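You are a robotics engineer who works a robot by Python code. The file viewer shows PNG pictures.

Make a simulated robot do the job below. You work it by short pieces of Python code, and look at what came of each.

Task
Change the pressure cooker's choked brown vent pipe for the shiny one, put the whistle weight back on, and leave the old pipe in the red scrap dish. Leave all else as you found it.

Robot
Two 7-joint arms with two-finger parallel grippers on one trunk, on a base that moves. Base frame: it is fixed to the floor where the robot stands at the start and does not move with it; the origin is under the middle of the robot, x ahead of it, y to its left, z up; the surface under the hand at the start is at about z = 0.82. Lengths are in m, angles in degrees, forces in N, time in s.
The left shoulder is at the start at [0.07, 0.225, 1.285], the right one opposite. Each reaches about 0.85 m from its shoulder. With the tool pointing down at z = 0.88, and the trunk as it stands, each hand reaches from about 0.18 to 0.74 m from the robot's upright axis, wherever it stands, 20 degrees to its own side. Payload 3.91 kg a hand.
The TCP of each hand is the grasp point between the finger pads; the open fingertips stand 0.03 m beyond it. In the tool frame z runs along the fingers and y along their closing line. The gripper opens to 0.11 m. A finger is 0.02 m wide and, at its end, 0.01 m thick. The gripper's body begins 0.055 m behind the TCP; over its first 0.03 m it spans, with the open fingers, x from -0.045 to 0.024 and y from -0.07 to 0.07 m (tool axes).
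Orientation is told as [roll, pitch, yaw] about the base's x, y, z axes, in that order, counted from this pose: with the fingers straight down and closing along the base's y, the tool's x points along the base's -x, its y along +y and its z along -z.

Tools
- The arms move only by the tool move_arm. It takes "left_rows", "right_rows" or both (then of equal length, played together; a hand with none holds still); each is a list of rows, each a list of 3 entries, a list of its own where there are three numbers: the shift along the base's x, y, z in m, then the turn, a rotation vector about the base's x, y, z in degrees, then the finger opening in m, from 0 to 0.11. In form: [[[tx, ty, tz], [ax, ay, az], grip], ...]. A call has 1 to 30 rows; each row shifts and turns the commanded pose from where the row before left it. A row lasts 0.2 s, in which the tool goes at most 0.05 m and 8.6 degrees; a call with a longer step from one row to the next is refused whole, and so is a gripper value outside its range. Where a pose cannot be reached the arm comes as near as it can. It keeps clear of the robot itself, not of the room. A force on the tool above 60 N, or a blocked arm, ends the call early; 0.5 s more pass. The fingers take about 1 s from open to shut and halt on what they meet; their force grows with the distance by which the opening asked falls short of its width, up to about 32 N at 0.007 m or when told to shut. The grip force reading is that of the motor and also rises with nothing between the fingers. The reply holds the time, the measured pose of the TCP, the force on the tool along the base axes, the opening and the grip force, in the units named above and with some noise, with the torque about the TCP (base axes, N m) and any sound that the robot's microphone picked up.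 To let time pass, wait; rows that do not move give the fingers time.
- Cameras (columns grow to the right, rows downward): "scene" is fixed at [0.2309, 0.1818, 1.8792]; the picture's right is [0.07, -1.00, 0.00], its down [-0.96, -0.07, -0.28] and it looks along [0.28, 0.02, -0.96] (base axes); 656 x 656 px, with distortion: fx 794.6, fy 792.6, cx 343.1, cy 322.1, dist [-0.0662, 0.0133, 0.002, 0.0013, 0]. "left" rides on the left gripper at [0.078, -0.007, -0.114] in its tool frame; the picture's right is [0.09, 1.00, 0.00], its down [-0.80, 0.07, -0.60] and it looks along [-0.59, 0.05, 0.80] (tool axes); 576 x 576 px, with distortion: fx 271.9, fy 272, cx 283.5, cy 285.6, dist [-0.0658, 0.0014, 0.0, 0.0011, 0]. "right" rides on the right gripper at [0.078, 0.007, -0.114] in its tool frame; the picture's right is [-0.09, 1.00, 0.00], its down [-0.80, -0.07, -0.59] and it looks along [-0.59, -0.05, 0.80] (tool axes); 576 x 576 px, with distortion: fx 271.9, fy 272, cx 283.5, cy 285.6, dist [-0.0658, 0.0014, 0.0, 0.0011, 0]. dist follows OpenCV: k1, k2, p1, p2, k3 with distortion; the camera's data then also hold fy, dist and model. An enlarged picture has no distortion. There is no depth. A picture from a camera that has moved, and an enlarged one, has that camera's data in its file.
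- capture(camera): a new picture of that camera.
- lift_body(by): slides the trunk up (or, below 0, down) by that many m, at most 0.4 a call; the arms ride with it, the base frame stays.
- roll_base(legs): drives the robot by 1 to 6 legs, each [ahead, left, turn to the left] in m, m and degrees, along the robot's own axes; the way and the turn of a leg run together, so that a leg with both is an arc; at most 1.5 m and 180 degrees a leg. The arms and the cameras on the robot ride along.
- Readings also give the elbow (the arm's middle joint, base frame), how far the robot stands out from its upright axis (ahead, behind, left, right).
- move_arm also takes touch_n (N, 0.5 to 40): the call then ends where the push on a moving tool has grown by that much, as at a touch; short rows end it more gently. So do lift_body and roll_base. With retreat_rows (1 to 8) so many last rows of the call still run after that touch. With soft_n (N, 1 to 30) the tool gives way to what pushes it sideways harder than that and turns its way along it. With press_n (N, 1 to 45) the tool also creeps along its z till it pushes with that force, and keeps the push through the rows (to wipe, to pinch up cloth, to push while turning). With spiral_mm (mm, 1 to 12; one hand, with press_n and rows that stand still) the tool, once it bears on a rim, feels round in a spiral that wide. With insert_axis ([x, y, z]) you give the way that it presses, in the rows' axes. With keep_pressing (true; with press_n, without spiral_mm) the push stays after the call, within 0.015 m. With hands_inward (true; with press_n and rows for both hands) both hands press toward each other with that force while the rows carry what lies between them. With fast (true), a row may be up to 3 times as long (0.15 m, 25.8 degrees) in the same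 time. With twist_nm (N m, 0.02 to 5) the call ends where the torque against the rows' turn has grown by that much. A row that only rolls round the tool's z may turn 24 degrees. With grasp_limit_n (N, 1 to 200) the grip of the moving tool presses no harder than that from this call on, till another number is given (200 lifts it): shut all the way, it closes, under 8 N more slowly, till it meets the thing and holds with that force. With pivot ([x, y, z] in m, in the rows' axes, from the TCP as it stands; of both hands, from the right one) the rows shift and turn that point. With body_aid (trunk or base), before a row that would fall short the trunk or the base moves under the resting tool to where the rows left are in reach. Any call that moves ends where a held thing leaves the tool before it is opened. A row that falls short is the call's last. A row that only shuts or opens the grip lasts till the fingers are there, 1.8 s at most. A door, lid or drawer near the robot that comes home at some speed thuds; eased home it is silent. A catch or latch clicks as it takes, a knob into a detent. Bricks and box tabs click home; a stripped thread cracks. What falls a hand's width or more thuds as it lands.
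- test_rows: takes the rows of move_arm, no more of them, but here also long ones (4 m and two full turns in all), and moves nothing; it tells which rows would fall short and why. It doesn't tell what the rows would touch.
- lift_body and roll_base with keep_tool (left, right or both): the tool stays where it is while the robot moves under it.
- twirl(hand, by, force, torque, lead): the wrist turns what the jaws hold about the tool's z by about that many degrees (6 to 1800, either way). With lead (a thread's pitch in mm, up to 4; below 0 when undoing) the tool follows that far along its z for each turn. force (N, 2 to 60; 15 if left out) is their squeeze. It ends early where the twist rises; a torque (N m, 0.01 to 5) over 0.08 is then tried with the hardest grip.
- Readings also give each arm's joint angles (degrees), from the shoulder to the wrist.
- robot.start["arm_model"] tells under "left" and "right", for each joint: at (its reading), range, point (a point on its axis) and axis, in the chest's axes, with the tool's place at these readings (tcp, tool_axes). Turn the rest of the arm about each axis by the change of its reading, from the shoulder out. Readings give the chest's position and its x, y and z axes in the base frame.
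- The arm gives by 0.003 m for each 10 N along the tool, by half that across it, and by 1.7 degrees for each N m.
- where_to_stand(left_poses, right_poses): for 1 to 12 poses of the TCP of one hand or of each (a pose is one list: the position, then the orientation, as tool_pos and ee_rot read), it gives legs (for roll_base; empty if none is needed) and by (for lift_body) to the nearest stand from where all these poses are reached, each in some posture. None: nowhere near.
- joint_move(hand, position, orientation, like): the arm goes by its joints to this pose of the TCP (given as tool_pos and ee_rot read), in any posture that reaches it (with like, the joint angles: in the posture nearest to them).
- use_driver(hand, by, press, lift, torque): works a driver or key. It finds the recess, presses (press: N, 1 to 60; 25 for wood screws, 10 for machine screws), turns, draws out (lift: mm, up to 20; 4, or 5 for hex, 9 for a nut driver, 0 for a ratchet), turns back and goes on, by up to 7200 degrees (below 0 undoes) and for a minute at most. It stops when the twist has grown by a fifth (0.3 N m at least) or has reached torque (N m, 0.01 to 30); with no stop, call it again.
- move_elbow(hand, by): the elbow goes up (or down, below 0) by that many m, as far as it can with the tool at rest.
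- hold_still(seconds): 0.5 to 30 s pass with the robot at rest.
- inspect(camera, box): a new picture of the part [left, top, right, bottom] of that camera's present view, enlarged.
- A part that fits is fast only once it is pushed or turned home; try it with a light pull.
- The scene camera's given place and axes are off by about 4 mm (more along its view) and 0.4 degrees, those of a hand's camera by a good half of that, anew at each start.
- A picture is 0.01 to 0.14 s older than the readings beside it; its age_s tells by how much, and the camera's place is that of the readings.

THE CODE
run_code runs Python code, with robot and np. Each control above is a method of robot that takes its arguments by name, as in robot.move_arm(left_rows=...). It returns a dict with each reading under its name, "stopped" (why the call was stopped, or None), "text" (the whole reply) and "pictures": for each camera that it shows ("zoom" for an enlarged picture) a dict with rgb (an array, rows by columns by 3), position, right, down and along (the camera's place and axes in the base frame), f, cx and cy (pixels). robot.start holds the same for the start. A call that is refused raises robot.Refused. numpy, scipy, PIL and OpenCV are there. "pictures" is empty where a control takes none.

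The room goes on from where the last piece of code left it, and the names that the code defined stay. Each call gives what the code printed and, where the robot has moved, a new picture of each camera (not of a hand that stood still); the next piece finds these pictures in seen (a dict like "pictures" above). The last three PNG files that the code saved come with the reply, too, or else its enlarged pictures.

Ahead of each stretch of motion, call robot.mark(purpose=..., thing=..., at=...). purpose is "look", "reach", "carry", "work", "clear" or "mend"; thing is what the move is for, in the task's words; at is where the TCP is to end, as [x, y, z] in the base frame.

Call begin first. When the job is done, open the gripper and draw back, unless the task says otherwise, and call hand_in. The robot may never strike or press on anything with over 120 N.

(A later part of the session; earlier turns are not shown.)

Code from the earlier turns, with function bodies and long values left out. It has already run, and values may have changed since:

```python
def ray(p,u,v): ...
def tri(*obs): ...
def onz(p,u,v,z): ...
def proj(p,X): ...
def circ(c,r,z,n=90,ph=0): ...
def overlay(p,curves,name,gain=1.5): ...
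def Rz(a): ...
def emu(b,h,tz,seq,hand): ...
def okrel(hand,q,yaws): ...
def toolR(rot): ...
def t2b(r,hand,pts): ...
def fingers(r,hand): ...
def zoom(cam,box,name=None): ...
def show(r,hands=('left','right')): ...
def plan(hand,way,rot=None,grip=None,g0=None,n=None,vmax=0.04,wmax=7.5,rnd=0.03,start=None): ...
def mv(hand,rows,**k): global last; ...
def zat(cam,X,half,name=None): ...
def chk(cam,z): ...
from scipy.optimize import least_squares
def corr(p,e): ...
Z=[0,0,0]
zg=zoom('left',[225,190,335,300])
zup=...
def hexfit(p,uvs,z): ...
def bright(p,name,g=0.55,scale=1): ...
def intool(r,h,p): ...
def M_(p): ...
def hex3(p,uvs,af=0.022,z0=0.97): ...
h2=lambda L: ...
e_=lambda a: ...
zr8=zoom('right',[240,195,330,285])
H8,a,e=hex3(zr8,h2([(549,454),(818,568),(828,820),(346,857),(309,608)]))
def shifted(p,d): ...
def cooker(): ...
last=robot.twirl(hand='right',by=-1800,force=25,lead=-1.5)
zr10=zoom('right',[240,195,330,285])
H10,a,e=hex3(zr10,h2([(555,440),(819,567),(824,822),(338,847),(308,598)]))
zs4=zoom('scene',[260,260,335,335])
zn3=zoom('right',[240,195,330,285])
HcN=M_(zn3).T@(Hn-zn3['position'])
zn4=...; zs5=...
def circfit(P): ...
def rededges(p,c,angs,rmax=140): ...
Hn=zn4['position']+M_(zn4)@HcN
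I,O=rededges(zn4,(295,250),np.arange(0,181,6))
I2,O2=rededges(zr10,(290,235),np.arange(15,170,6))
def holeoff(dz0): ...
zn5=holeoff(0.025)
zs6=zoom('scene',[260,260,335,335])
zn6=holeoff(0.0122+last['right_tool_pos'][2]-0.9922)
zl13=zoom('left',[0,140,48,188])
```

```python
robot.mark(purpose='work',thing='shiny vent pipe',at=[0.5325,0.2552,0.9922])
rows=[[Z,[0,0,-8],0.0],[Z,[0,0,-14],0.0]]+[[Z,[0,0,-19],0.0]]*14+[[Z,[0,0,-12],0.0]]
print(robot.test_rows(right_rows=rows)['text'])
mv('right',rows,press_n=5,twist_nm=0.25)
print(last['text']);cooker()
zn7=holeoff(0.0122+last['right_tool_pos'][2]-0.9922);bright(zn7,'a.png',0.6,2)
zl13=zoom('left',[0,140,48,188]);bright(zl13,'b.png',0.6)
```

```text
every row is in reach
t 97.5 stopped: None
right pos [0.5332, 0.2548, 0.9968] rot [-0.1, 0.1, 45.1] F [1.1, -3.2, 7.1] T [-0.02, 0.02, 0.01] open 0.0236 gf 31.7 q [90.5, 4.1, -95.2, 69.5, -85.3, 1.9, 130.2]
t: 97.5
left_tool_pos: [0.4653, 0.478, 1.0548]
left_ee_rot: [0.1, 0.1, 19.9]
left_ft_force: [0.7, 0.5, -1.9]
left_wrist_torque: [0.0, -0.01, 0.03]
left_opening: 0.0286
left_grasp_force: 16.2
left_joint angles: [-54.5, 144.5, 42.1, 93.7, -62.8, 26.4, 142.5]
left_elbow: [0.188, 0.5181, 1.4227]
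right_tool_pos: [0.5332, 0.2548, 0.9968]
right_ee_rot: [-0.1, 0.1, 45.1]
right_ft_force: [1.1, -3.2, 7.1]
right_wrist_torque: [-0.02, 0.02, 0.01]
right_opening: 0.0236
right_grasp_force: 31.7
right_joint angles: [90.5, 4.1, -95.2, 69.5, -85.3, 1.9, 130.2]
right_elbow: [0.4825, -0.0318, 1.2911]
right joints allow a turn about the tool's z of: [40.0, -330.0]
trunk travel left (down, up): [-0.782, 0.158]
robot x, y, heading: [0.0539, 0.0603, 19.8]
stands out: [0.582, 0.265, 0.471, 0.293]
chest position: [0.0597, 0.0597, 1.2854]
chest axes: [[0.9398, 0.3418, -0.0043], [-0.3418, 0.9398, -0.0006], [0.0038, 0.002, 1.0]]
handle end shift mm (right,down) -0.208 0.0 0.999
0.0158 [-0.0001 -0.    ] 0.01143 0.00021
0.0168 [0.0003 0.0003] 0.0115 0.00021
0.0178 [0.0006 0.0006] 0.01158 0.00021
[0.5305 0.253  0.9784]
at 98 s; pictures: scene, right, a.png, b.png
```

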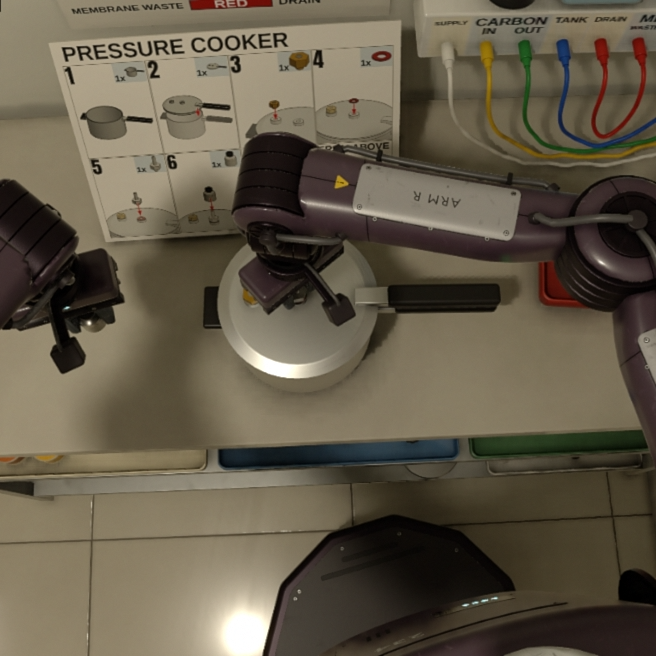

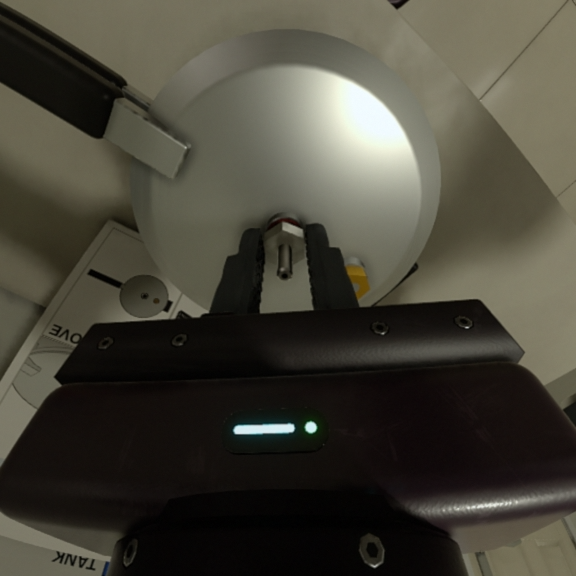

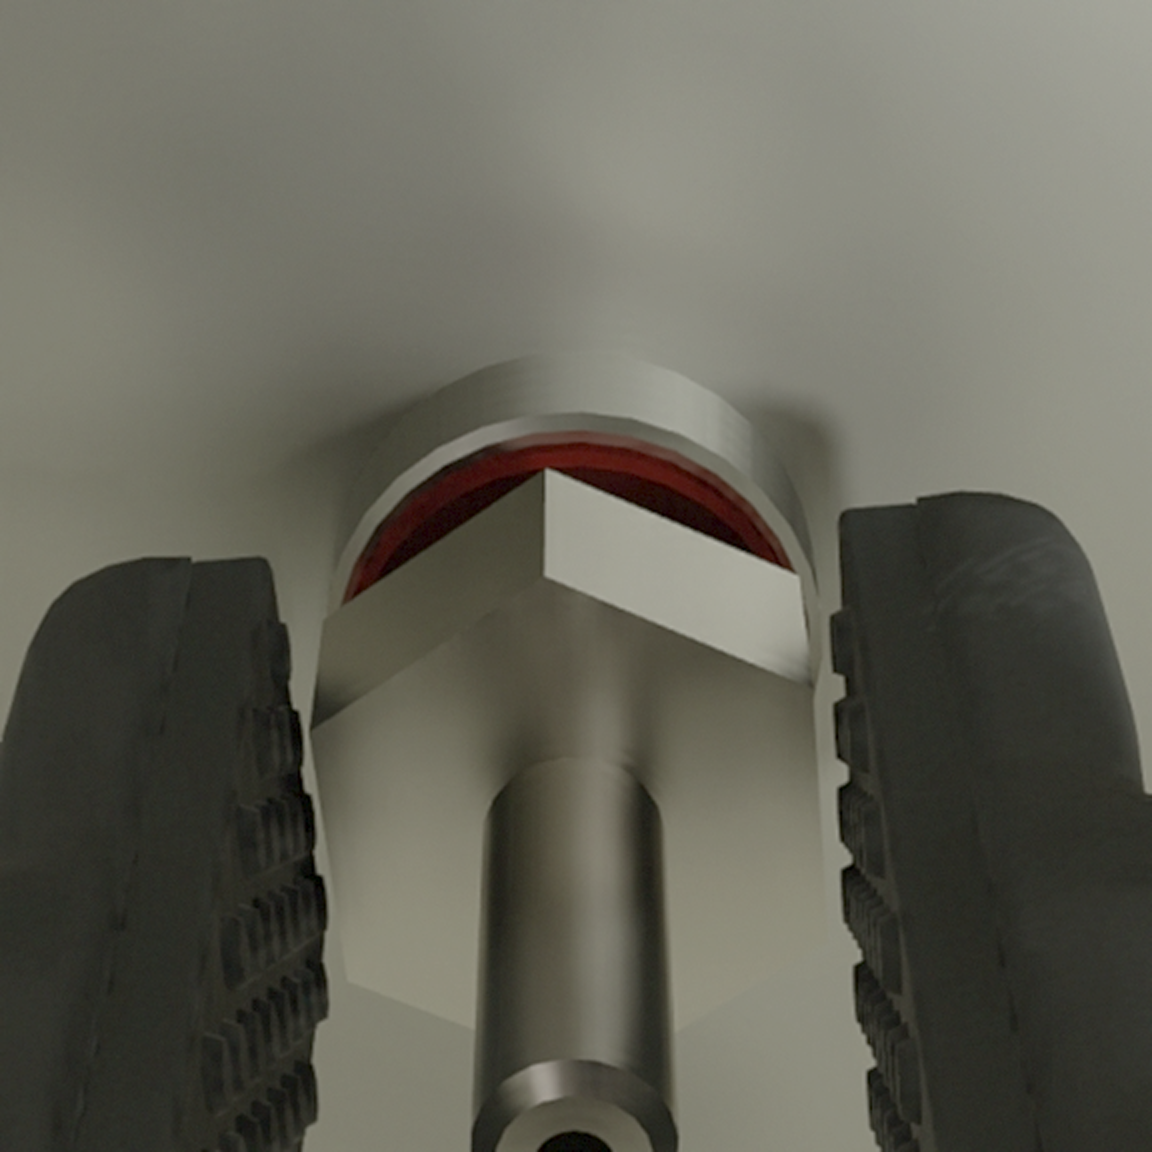

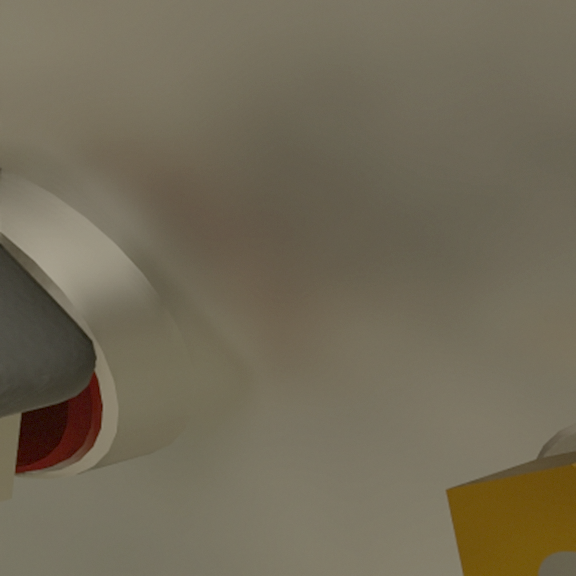

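```python
last=robot.twirl(hand='right',by=1700,force=25,lead=1.5,torque=0.45);print(last['text']);rR11=last
cooker()
zn8=zoom('right',[240,195,330,285]);bright(zn8,'a.png',0.6,2)
zl14=zoom('left',[0,140,48,188]);bright(zl14,'b.png',0.6)
```

```text
t: 152.2
left_tool_pos: [0.4654, 0.4787, 1.0545]
left_ee_rot: [0.0, 0.2, 19.9]
left_ft_force: [0.4, -0.7, -0.8]
left_mean force: [-0.02, 0.23, -1.26]
left_wrist_torque: [-0.03, -0.05, -0.03]
left_opening: 0.0286
left_grasp_force: 15.6
left_joint angles: [-54.1, 144.5, 42.2, 93.8, -63.1, 26.6, 142.5]
left_elbow: [0.1895, 0.5192, 1.4201]
right_tool_pos: [0.5326, 0.2564, 0.9949]
right_ee_rot: [-0.1, 0.4, -167.8]
right_ft_force: [0.0, 0.6, -1.6]
right_mean force: [-0.25, -0.88, -0.32]
right_wrist_torque: [-0.01, 0.0, 0.01]
right_opening: 0.0368
right_grasp_force: 0.0
right_joint angles: [101.7, 2.3, -112.2, 74.5, -71.6, 16.5, -9.3]
right_elbow: [0.4714, -0.0222, 1.3377]
trunk travel left (down, up): [-0.779, 0.161]
robot x, y, heading: [0.054, 0.0604, 19.8]
stands out: [0.619, 0.265, 0.472, 0.289]
chest position: [0.0593, 0.0627, 1.284]
chest axes: [[0.9397, 0.342, -0.005], [-0.342, 0.9397, -0.0014], [0.0042, 0.003, 1.0]]
fingers rolled: 1170.0
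strokes: 9
stopped: the twist at the wrist rose to the torque asked for
handle end shift mm (right,down) 0.416 10.192 0.984
at 152 s; pictures: scene, right, a.png, b.png
```

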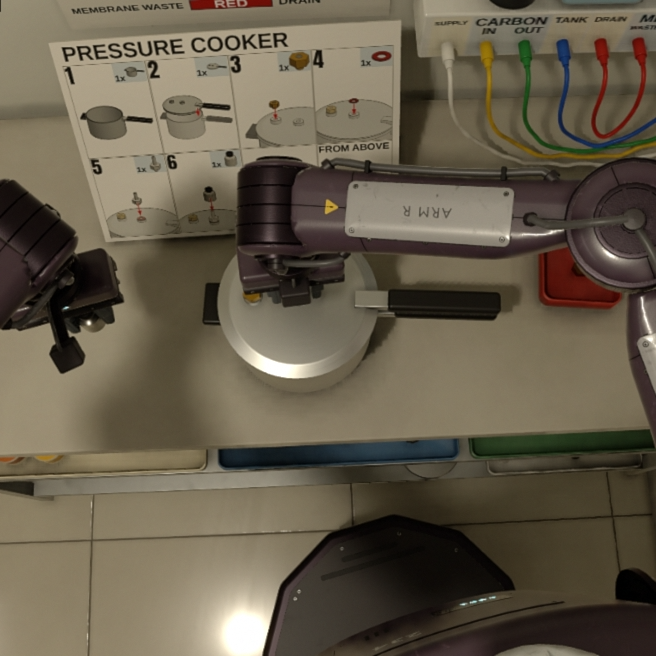

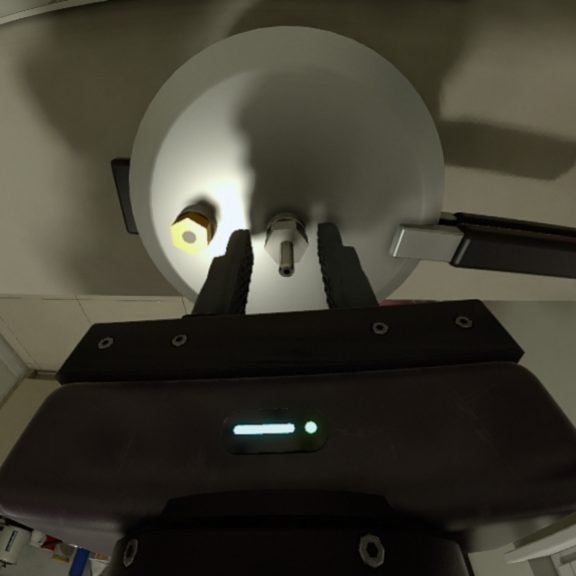

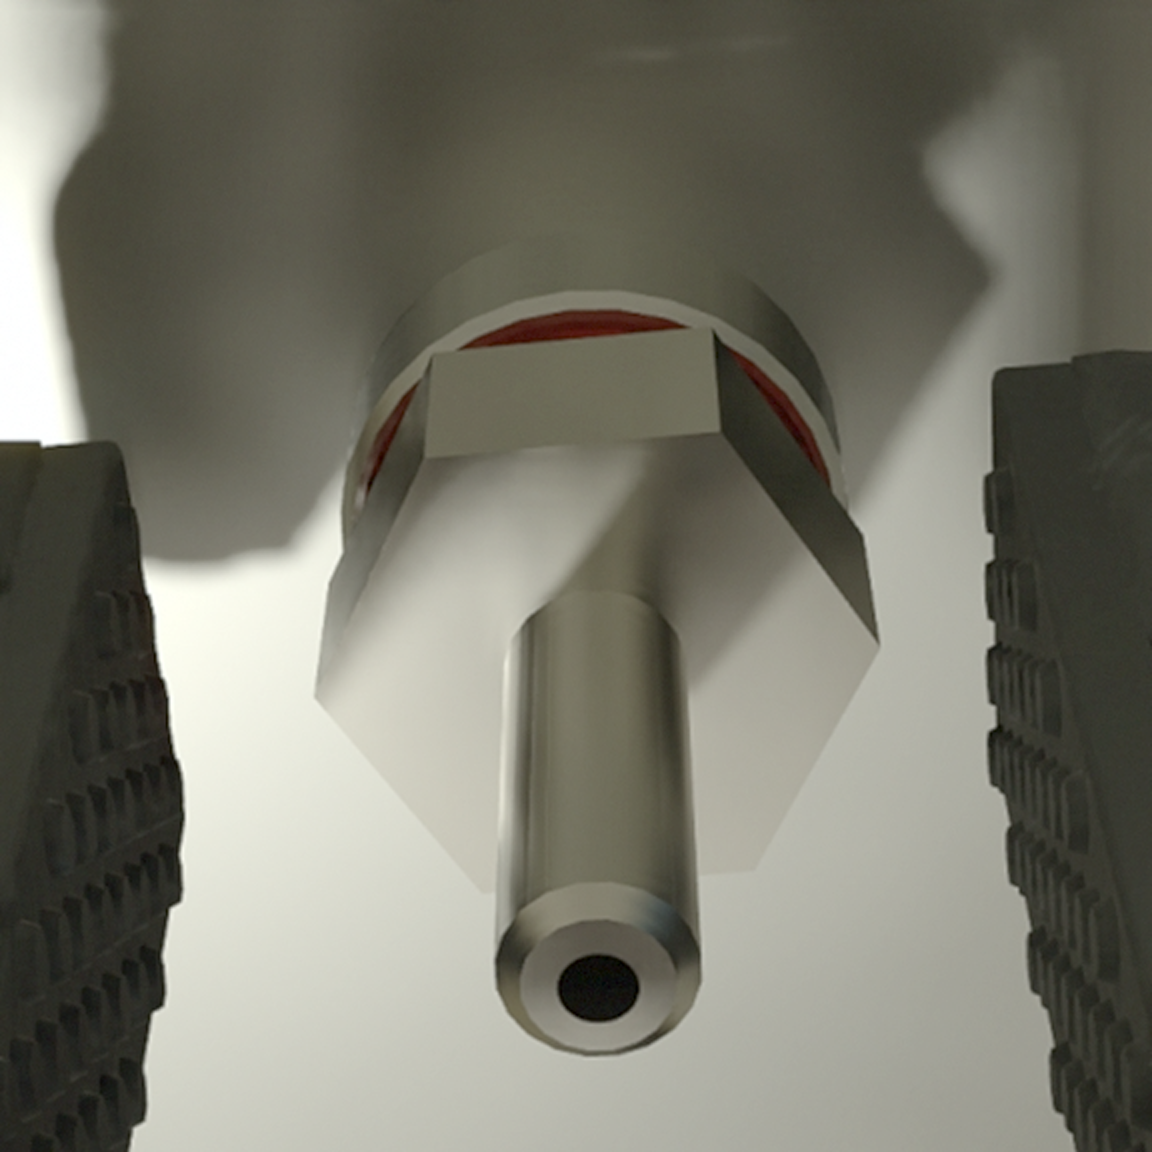

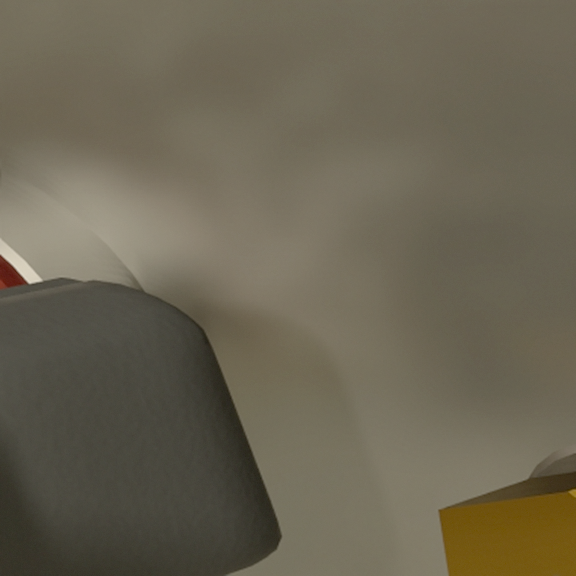

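```python
Hs,a,e=hex3(zn8,h2([(425,458),(721,432),(880,645),(755,869),(314,697)]));print(Hs,a,e,onz(zn8,*h2([(598,988)])[0],Hs[2]+0.026))
for p_,H_,v in [(zr8,H8,329),(zn8,Hs,290)]:
    print([(dz,round(2*proj(p_,circ(H_,0.012,H_[2]-dz))[:,1].min()+.5-v,1)) for dz in (0.013,0.014,0.015,0.016)])
overlay(zn8,[circ(Hs,0.0127,Hs[2]-0.012,6,a),circ(Hs,0.012,Hs[2]-0.015),circ(Hs,0.012,Hs[2]-0.022)],'a.png',1.5)
p=np.array(last['right_tool_pos'])
for up in (0.08,0.12): print(robot.test_rows(right_rows=[[[0,0,up],Z,0.037]])['text'])
pl=np.array(last['left_tool_pos'])
print(robot.test_rows(right_rows=[[[0,0,0.08],Z,0.037],[[0,-0.3,0.03],[0,0,-45],0.037]],left_rows=[[Z,Z,0],[list(np.array([0.531,0.255,1.05])-pl),[0,0,-20],0]])['text'])
```

```text
[0.5381 0.2553 0.9733] 42.89279952212242 0.06665791062199222 [0.5383 0.2554 0.9993]
[(0.013, np.float64(13.6)), (0.014, np.float64(4.7)), (0.015, np.float64(-4.1)), (0.016, np.float64(-12.8))]
[(0.013, np.float64(12.7)), (0.014, np.float64(4.2)), (0.015, np.float64(-4.2)), (0.016, np.float64(-12.5))]
every row is in reach
every row is in reach
left hand would fall short: row 2 (row 2: joint 1, 2 at its end (1 is at the shoulder); short by 0.165 m and 14.0 degrees; the last pose is in reach with the trunk moved by -0.35 m; with body_aid the robot looks for a place from which the rows are in reach)
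at 152 s; pictures: scene, a.png
```

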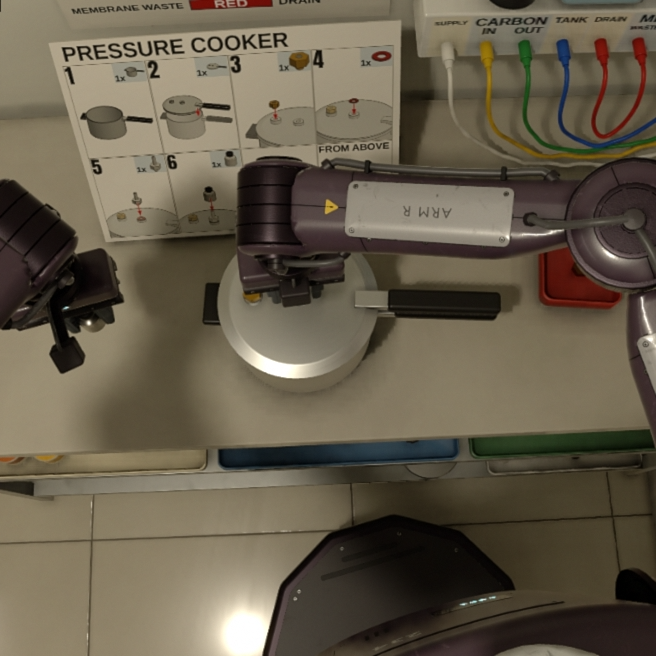

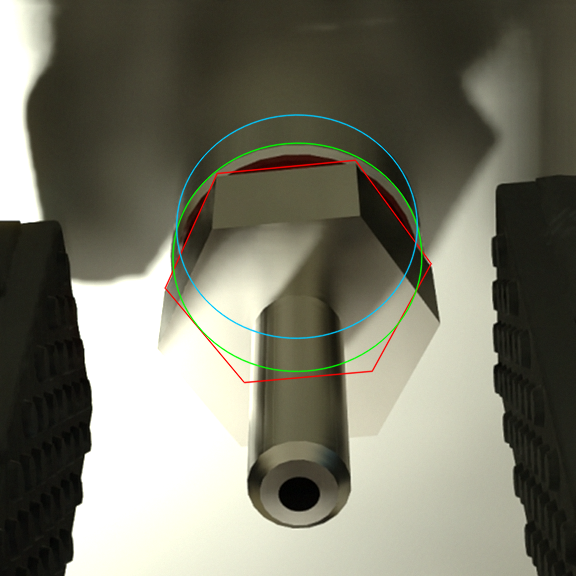

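```python
p=np.array(last['right_tool_pos'])
robot.mark(purpose='clear',thing='shiny vent pipe',at=[p[0],p[1],1.11])
mv('right',plan('right',[[p[0],p[1],1.11]],None,0.037,vmax=0.03))
robot.mark(purpose='carry',thing='whistle weight',at=[0.5305,0.2552,1.014])
last=robot.roll_base(legs=[[-0.064,-0.047,-20]]);show(last);print(last['robot x, y, heading']);rL5=last
zw1=zoom('left',[225,180,345,300]);bright(zw1,'a.png',0.6,2)
zw2=zat('right',[0.531,0.255,1.005],50);bright(zw2,'b.png',0.6,2)
```

```text
t 153.7 stopped: None
right pos [0.533, 0.255, 1.1106] rot [-0.1, 0.4, -167.8] F [0.0, -0.4, -0.3] T [-0.01, 0.0, 0.04] open 0.0368 gf 0.0 q [119.8, 1.3, -115.8, 77.8, -71.7, 33.7, -6.8]
t 155.7 stopped: None
left pos [0.5331, 0.2523, 1.0555] rot [0.1, 0.0, -0.4] F [-0.4, 1.4, -0.7] T [0.0, 0.0, 0.02] open 0.0286 gf 15.3 q [-54.1, 144.5, 42.2, 93.8, -63.1, 26.5, 142.6]
right pos [0.5175, 0.0186, 1.1104] rot [-0.2, 0.4, 171.6] F [-0.7, -0.2, -0.4] T [0.05, -0.02, 0.01] open 0.0368 gf 0.1 q [119.8, 1.4, -115.8, 77.9, -71.7, 33.7, -6.8]
[-0.0017, 0.0045, -0.4]
Traceback (most recent call last):
  File "code41", line 8, in <module>
    zw2=zat('right',[0.531,0.255,1.005],50);bright(zw2,'b.png',0.6,2)
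  File "code9", line 37, in zat
    return zoom(cam,[u-half,v-half,u+half,v+half],name)
  File "code8", line 10, in zoom
    p=robot.inspect(camera=cam,box=[int(round(b)) for b in box])['pictures']['zoom']
      ~~~~~~~~~~~~~^^^^^^^^^^^^^^^^^^^^^^^^^^^^^^^^^^^^^^^^^^^^^
Refused: -4 is not a number from 0 to 576
at 156 s; pictures: scene, right, left, a.png
```

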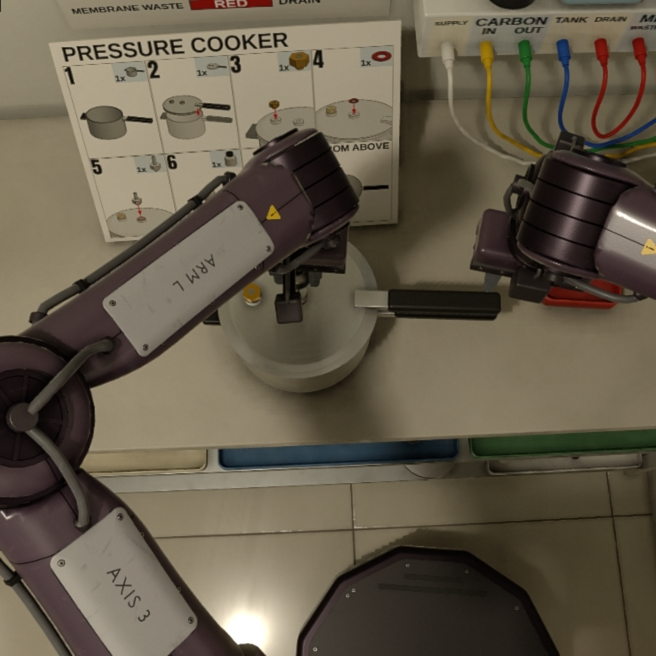

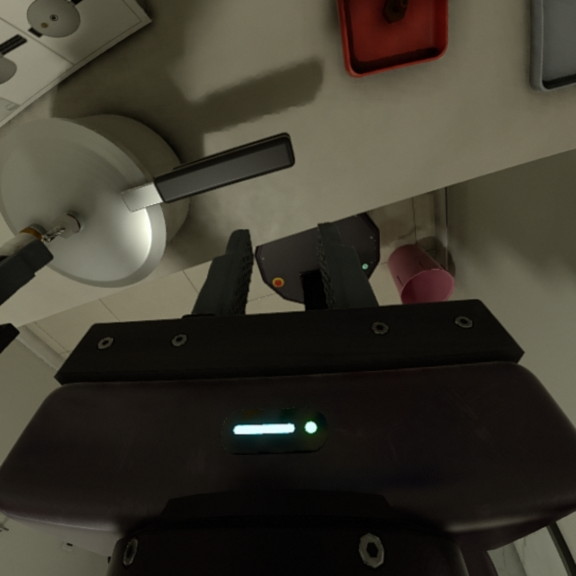

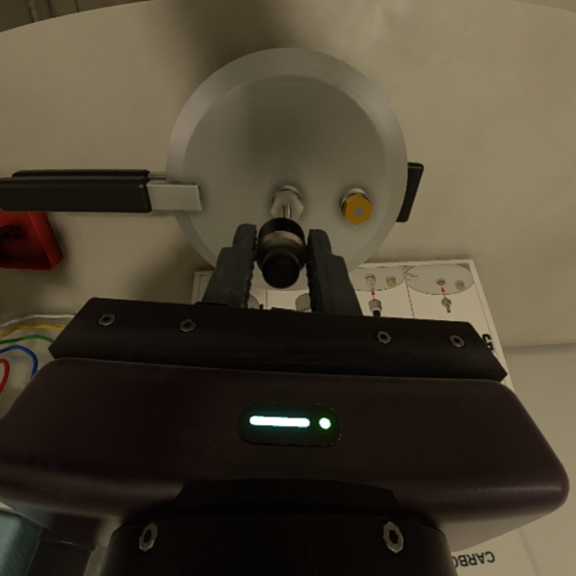

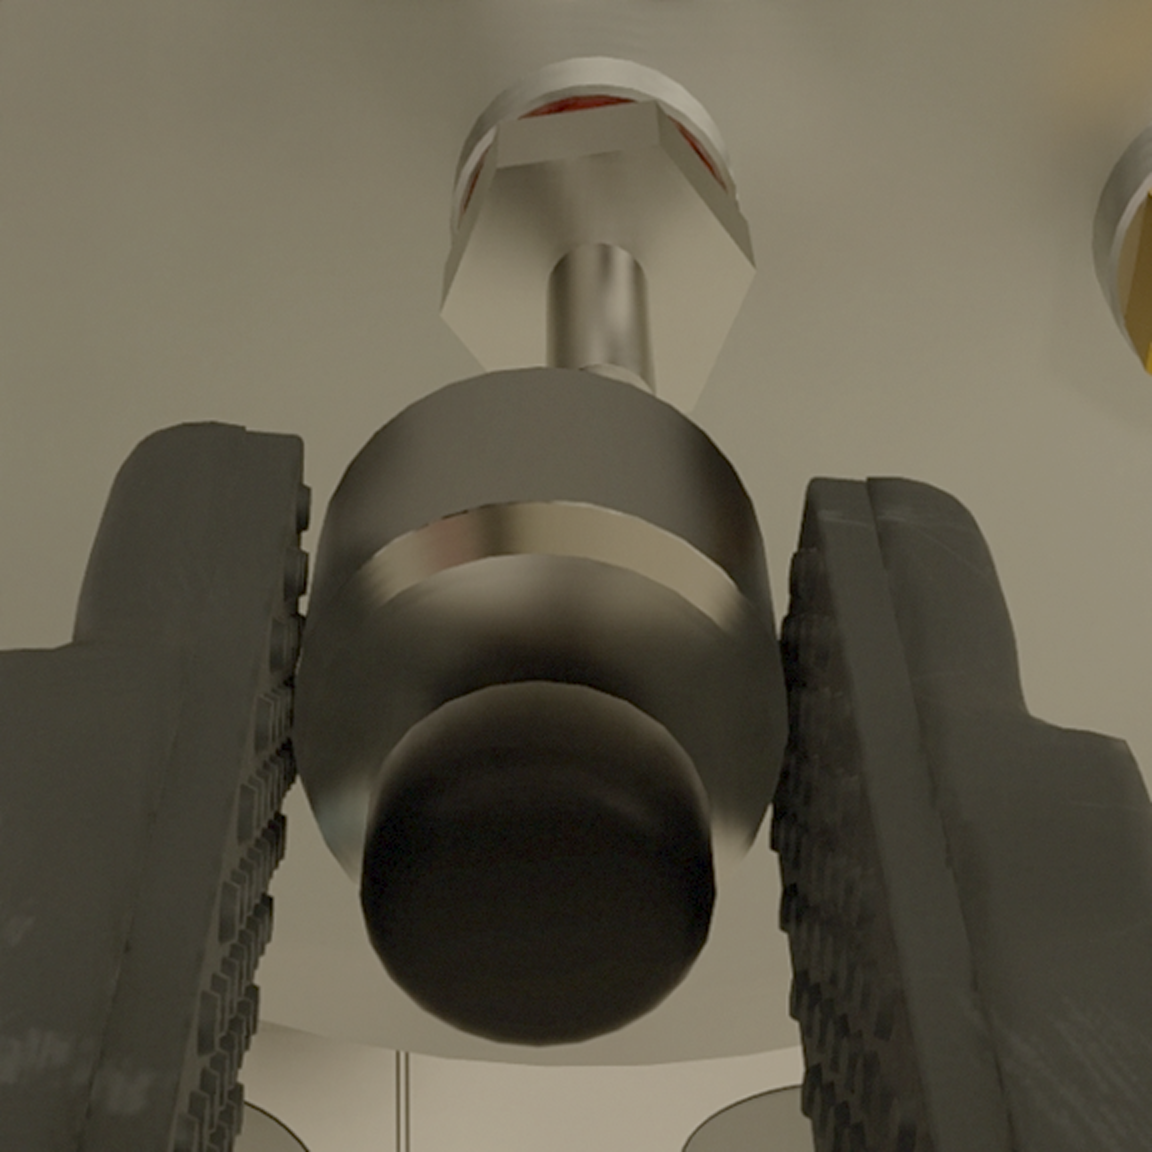

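```python
bright(zg,'a.png',0.6,2);bright(zup,'b.png',0.6,2)
zw2=zoom('right',[0,190,100,290]);bright(zw2,'c.png',0.6,1)
```

```text
at 156 s; pictures: a.png, b.png, c.png
```

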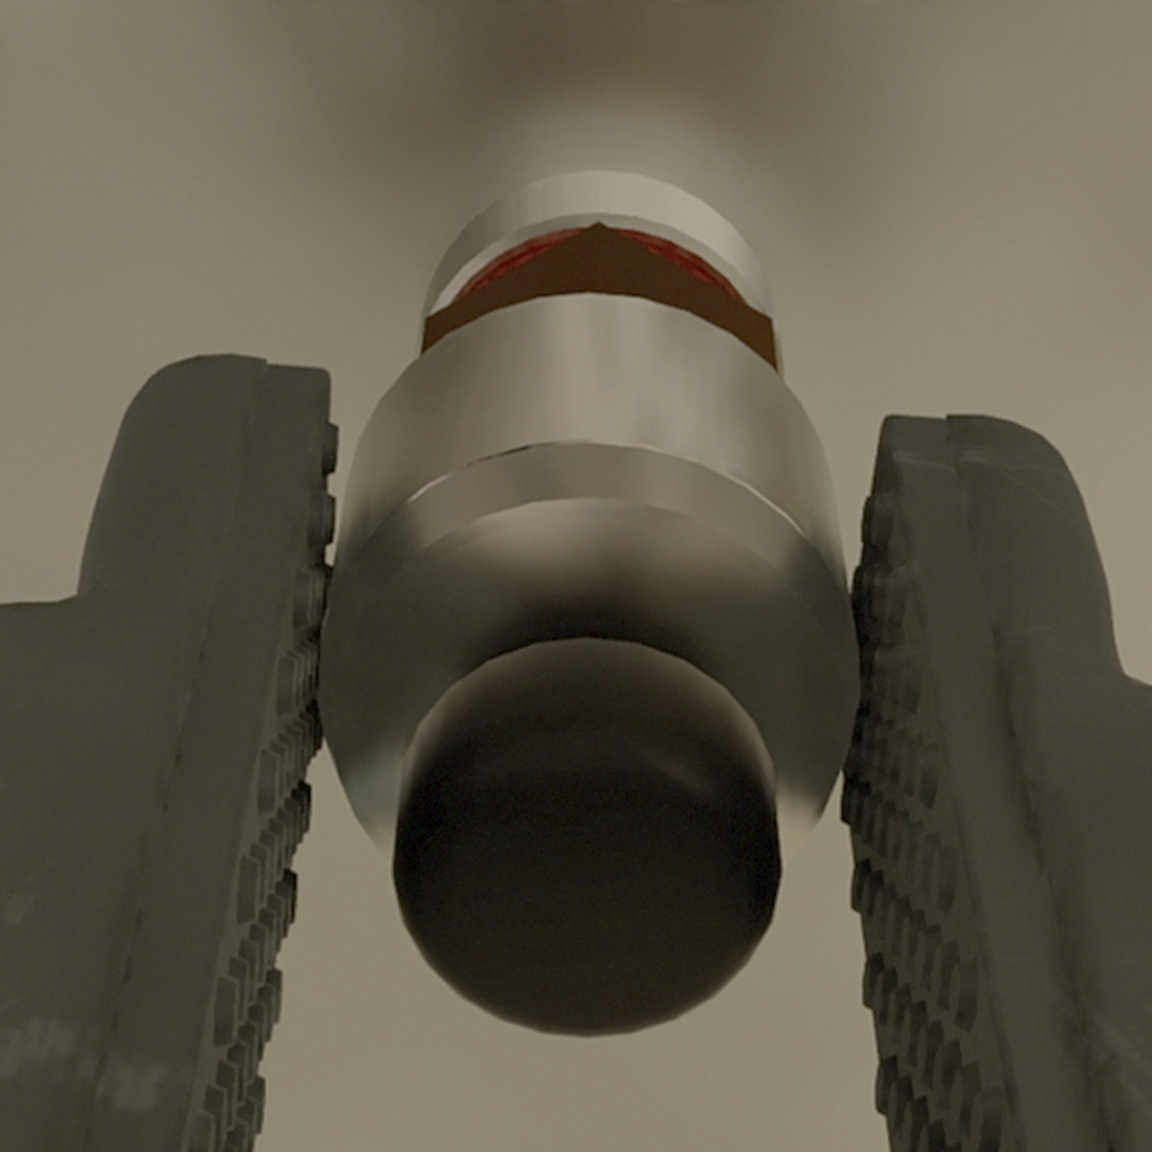

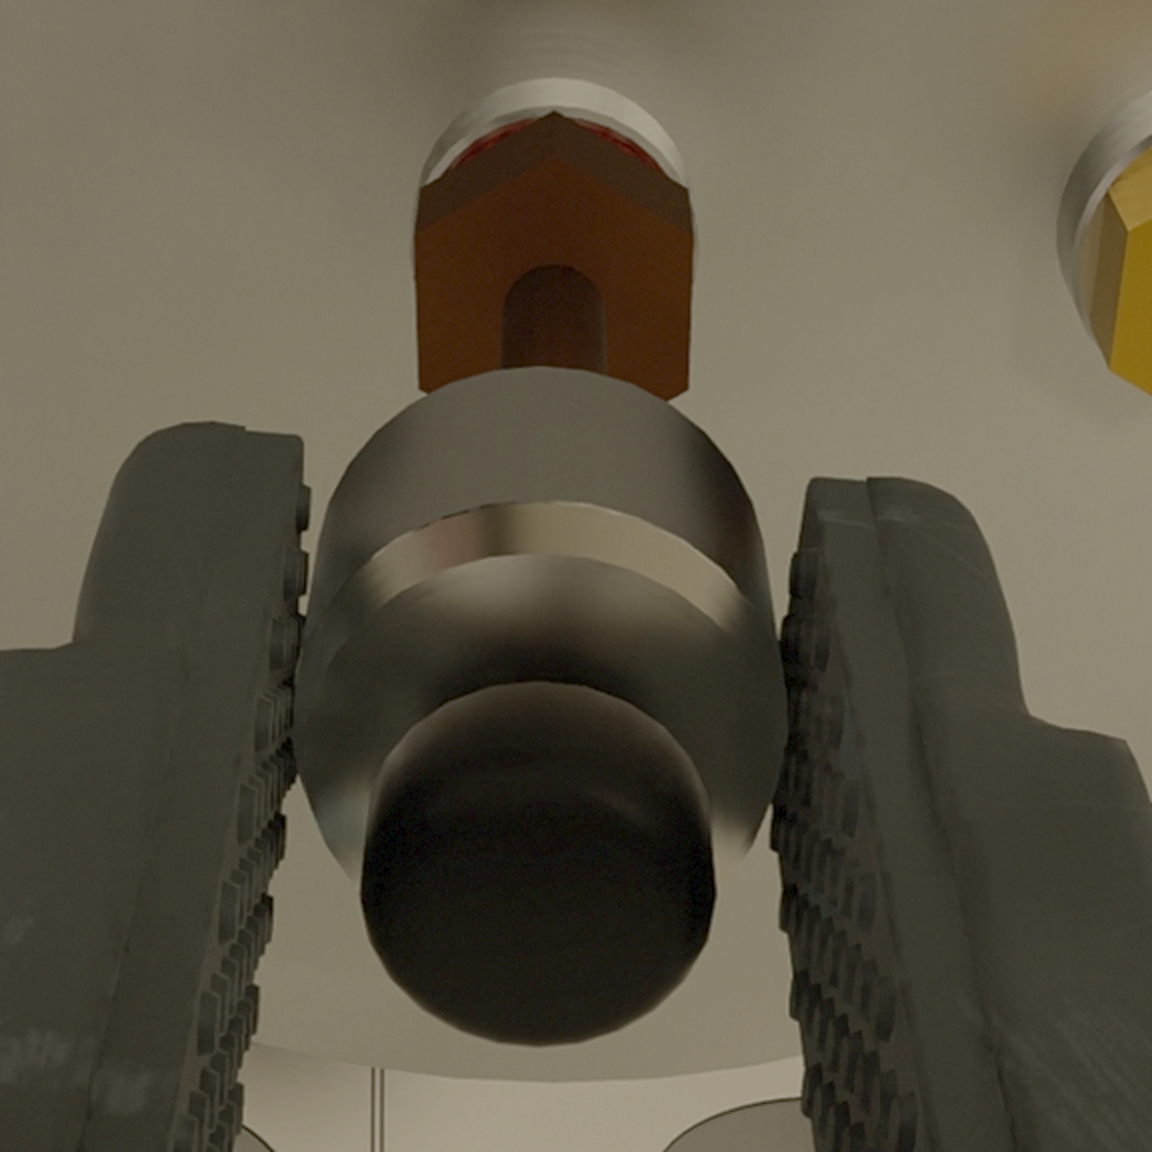

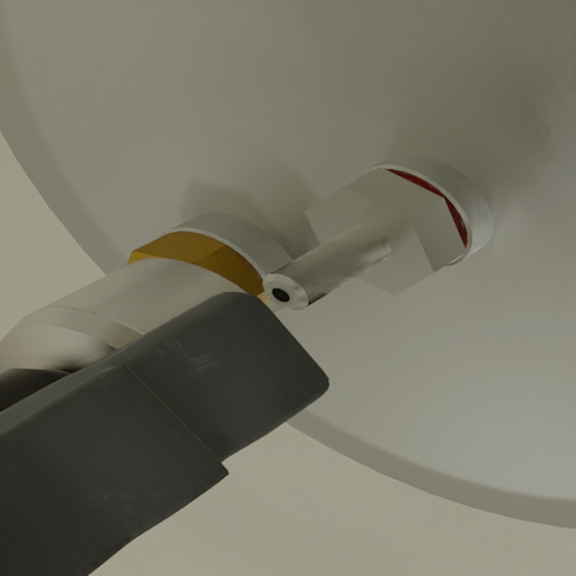

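```python
def hexc(p,uvs,z):
    P=np.array([onz(p,u,v,z)[:2] for u,v in uvs]);c0=hexfit(p,uvs,z)
    def res(x):
        a=np.arctan2(P[:,1]-x[1],P[:,0]-x[0]);b=x[2]+np.round((a-x[2])/(np.pi/3))*np.pi/3
        return (P-np.c_[x[0]+0.0127*np.cos(b),x[1]+0.0127*np.sin(b)]).ravel()*1e3
    f=least_squares(res,[*c0['c'],np.radians(c0['ang'])],x_scale=[1e-3,1e-3,.1])
    print('  af',c0['af'],'err',np.abs(f.fun).max().round(2));return np.array([f.x[0],f.x[1],z])
Bg=hexc(zg,h2([(599,221),(426,318),(773,320)]),0.9595);Bc=M_(zg).T@(Bg-zg['position'])
Bu=hexc(zup,h2([(555,156),(693,233),(689,389),(419,388),(415,232)]),0.9715)-[0,0,0.012]
Bn=hexc(zw1,h2([(496,168),(661,146),(756,267),(441,316)]),0.9715)-[0,0,0.012]
du=Bu-zup['position']-M_(zup)@Bc;dn=Bn-zw1['position']-M_(zw1)@Bc
print(Bg,Bu,Bn,du,dn)
assert np.linalg.norm(dn[:2])<0.006
p=np.array(last['left_tool_pos'])
robot.mark(purpose='carry',thing='whistle weight',at=(p+dn).tolist())
mv('left',plan('left',[p+[dn[0],dn[1],-0.014]],None,0.0,n=4))
zw3=zoom('left',[225,190,335,300]);bright(zw3,'a.png',0.6,2)
zw4=zoom('right',[0,190,100,290]);bright(zw4,'c.png',0.6,1)
```

```text
af 0.0219 err 0.05
  af 0.0217 err 0.3
  af 0.0216 err 0.28
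[0.5306 0.2544 0.9595] [0.5293 0.2552 0.9595] [0.5299 0.2539 0.9595] [-0.0009  0.0001 -0.0404] [-0.0029  0.0036 -0.0399]
t 156.8 stopped: None
left pos [0.5301, 0.2545, 1.0406] rot [0.0, 0.0, -0.4] F [-0.2, -0.5, -0.6] T [0.0, 0.02, -0.03] open 0.0286 gf 15.8 q [-55.3, 143.7, 41.7, 94.6, -61.8, 25.0, 142.8]
at 157 s; pictures: scene, left, a.png, c.png
```

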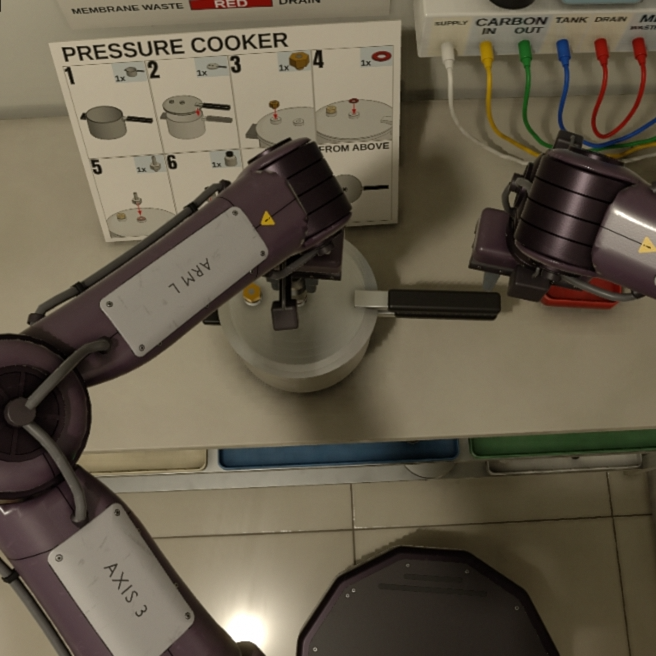

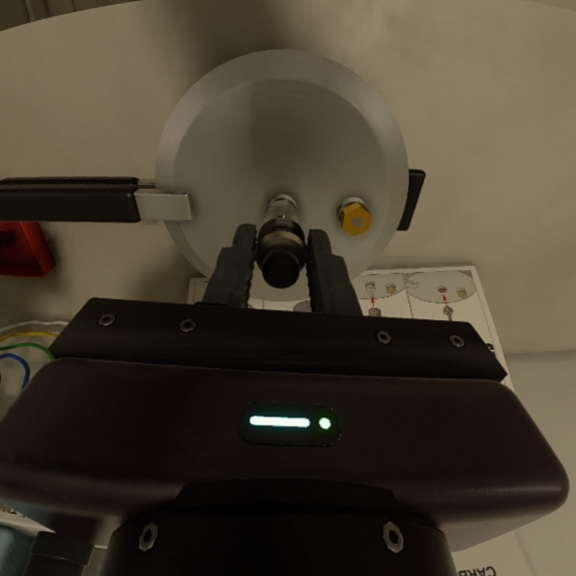

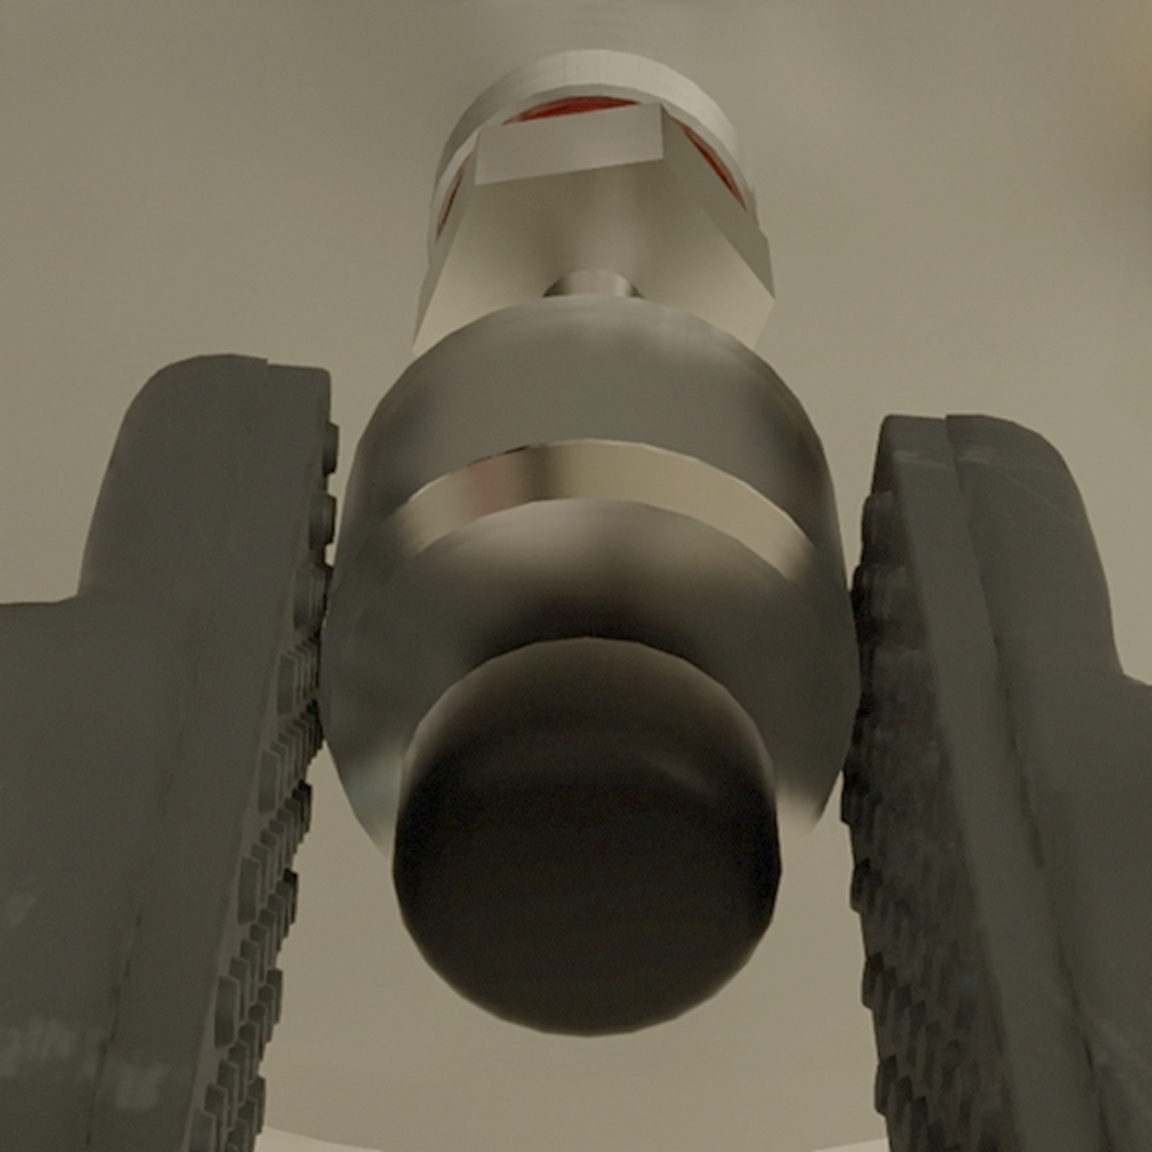

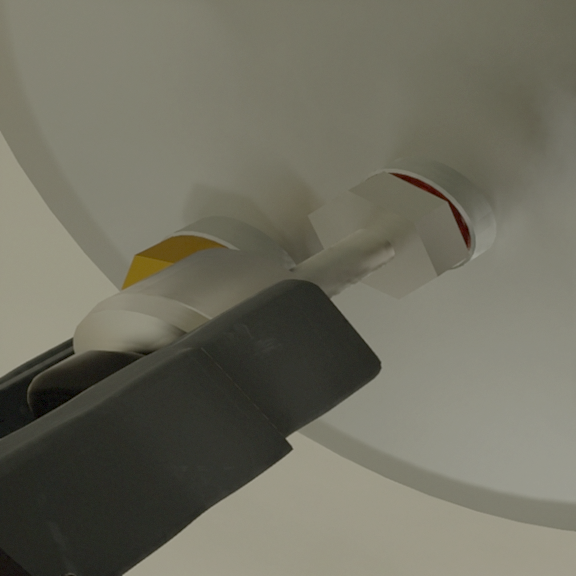

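```python
Bn=hexc(zw3,h2([(475,184),(664,158),(775,301),(413,351)]),0.9715)-[0,0,0.012]
Bb=hexc(zw3,h2([(481,128),(662,102),(767,238)]),0.9595)
dn=(Bn+Bb)/2-zw3['position']-M_(zw3)@Bc;print(Bn,Bb,dn)
assert np.linalg.norm(dn[:2])<0.0015
mv('left',[[[dn[0]*.7,dn[1]*.7,-0.002],Z,0.0]]+[[[0,0,-0.002],Z,0.0]]*14,touch_n=4)
print(last['text'])
zw5=zoom('left',[225,190,335,300]);bright(zw5,'a.png',0.6,2)
zw6=zoom('right',[0,190,100,290]);bright(zw6,'c.png',0.6,1)
```

```text
af 0.0217 err 0.21
  af 0.0217 err 0.18
[0.5298 0.2545 0.9595] [0.5302 0.2545 0.9595] [ 0.0002 -0.0005 -0.0256]
t 160.3 stopped: stopped in row 15 (left hand): the force on the tool changed by as much as was asked; the commanded pose now lies on the row's line, as far along as the tool got
left pos [0.5299, 0.2568, 1.0149] rot [0.0, 0.1, -0.3] F [-0.5, 0.2, 0.7] T [0.01, -0.01, 0.01] open 0.0286 gf 15.4 q [-58.6, 144.2, 41.1, 93.6, -59.3, 22.9, 143.2]
t: 160.3
left_tool_pos: [0.5299, 0.2568, 1.0149]
left_ee_rot: [0.0, 0.1, -0.3]
left_ft_force: [-0.5, 0.2, 0.7]
left_wrist_torque: [0.01, -0.01, 0.01]
left_opening: 0.0286
left_grasp_force: 15.4
left_joint angles: [-58.6, 144.2, 41.1, 93.6, -59.3, 22.9, 143.2]
left_elbow: [0.2964, 0.3888, 1.4029]
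right_tool_pos: [0.5171, 0.0189, 1.1098]
right_ee_rot: [-0.2, 0.4, 171.7]
right_ft_force: [0.4, 0.8, 1.2]
right_wrist_torque: [0.01, 0.0, 0.01]
right_opening: 0.0368
right_grasp_force: 0.0
right_joint angles: [119.8, 1.3, -115.9, 77.7, -71.7, 33.8, -6.9]
right_elbow: [0.3346, -0.2167, 1.4268]
left joints allow a turn about the tool's z of: [310.0, -30.0]
trunk travel left (down, up): [-0.78, 0.16]
robot x, y, heading: [-0.0017, 0.0045, -0.4]
stands out: [0.619, 0.265, 0.473, 0.288]
chest position: [0.0065, 0.0014, 1.2852]
chest axes: [[1.0, -0.0059, -0.0047], [0.0059, 1.0, -0.0013], [0.0047, 0.0013, 1.0]]
stopped in row 15 (left hand): the force on the tool changed by as much as was asked; the commanded pose now lies on the row's line, as far along as the tool got
at 160 s; pictures: scene, left, a.png, c.png
```

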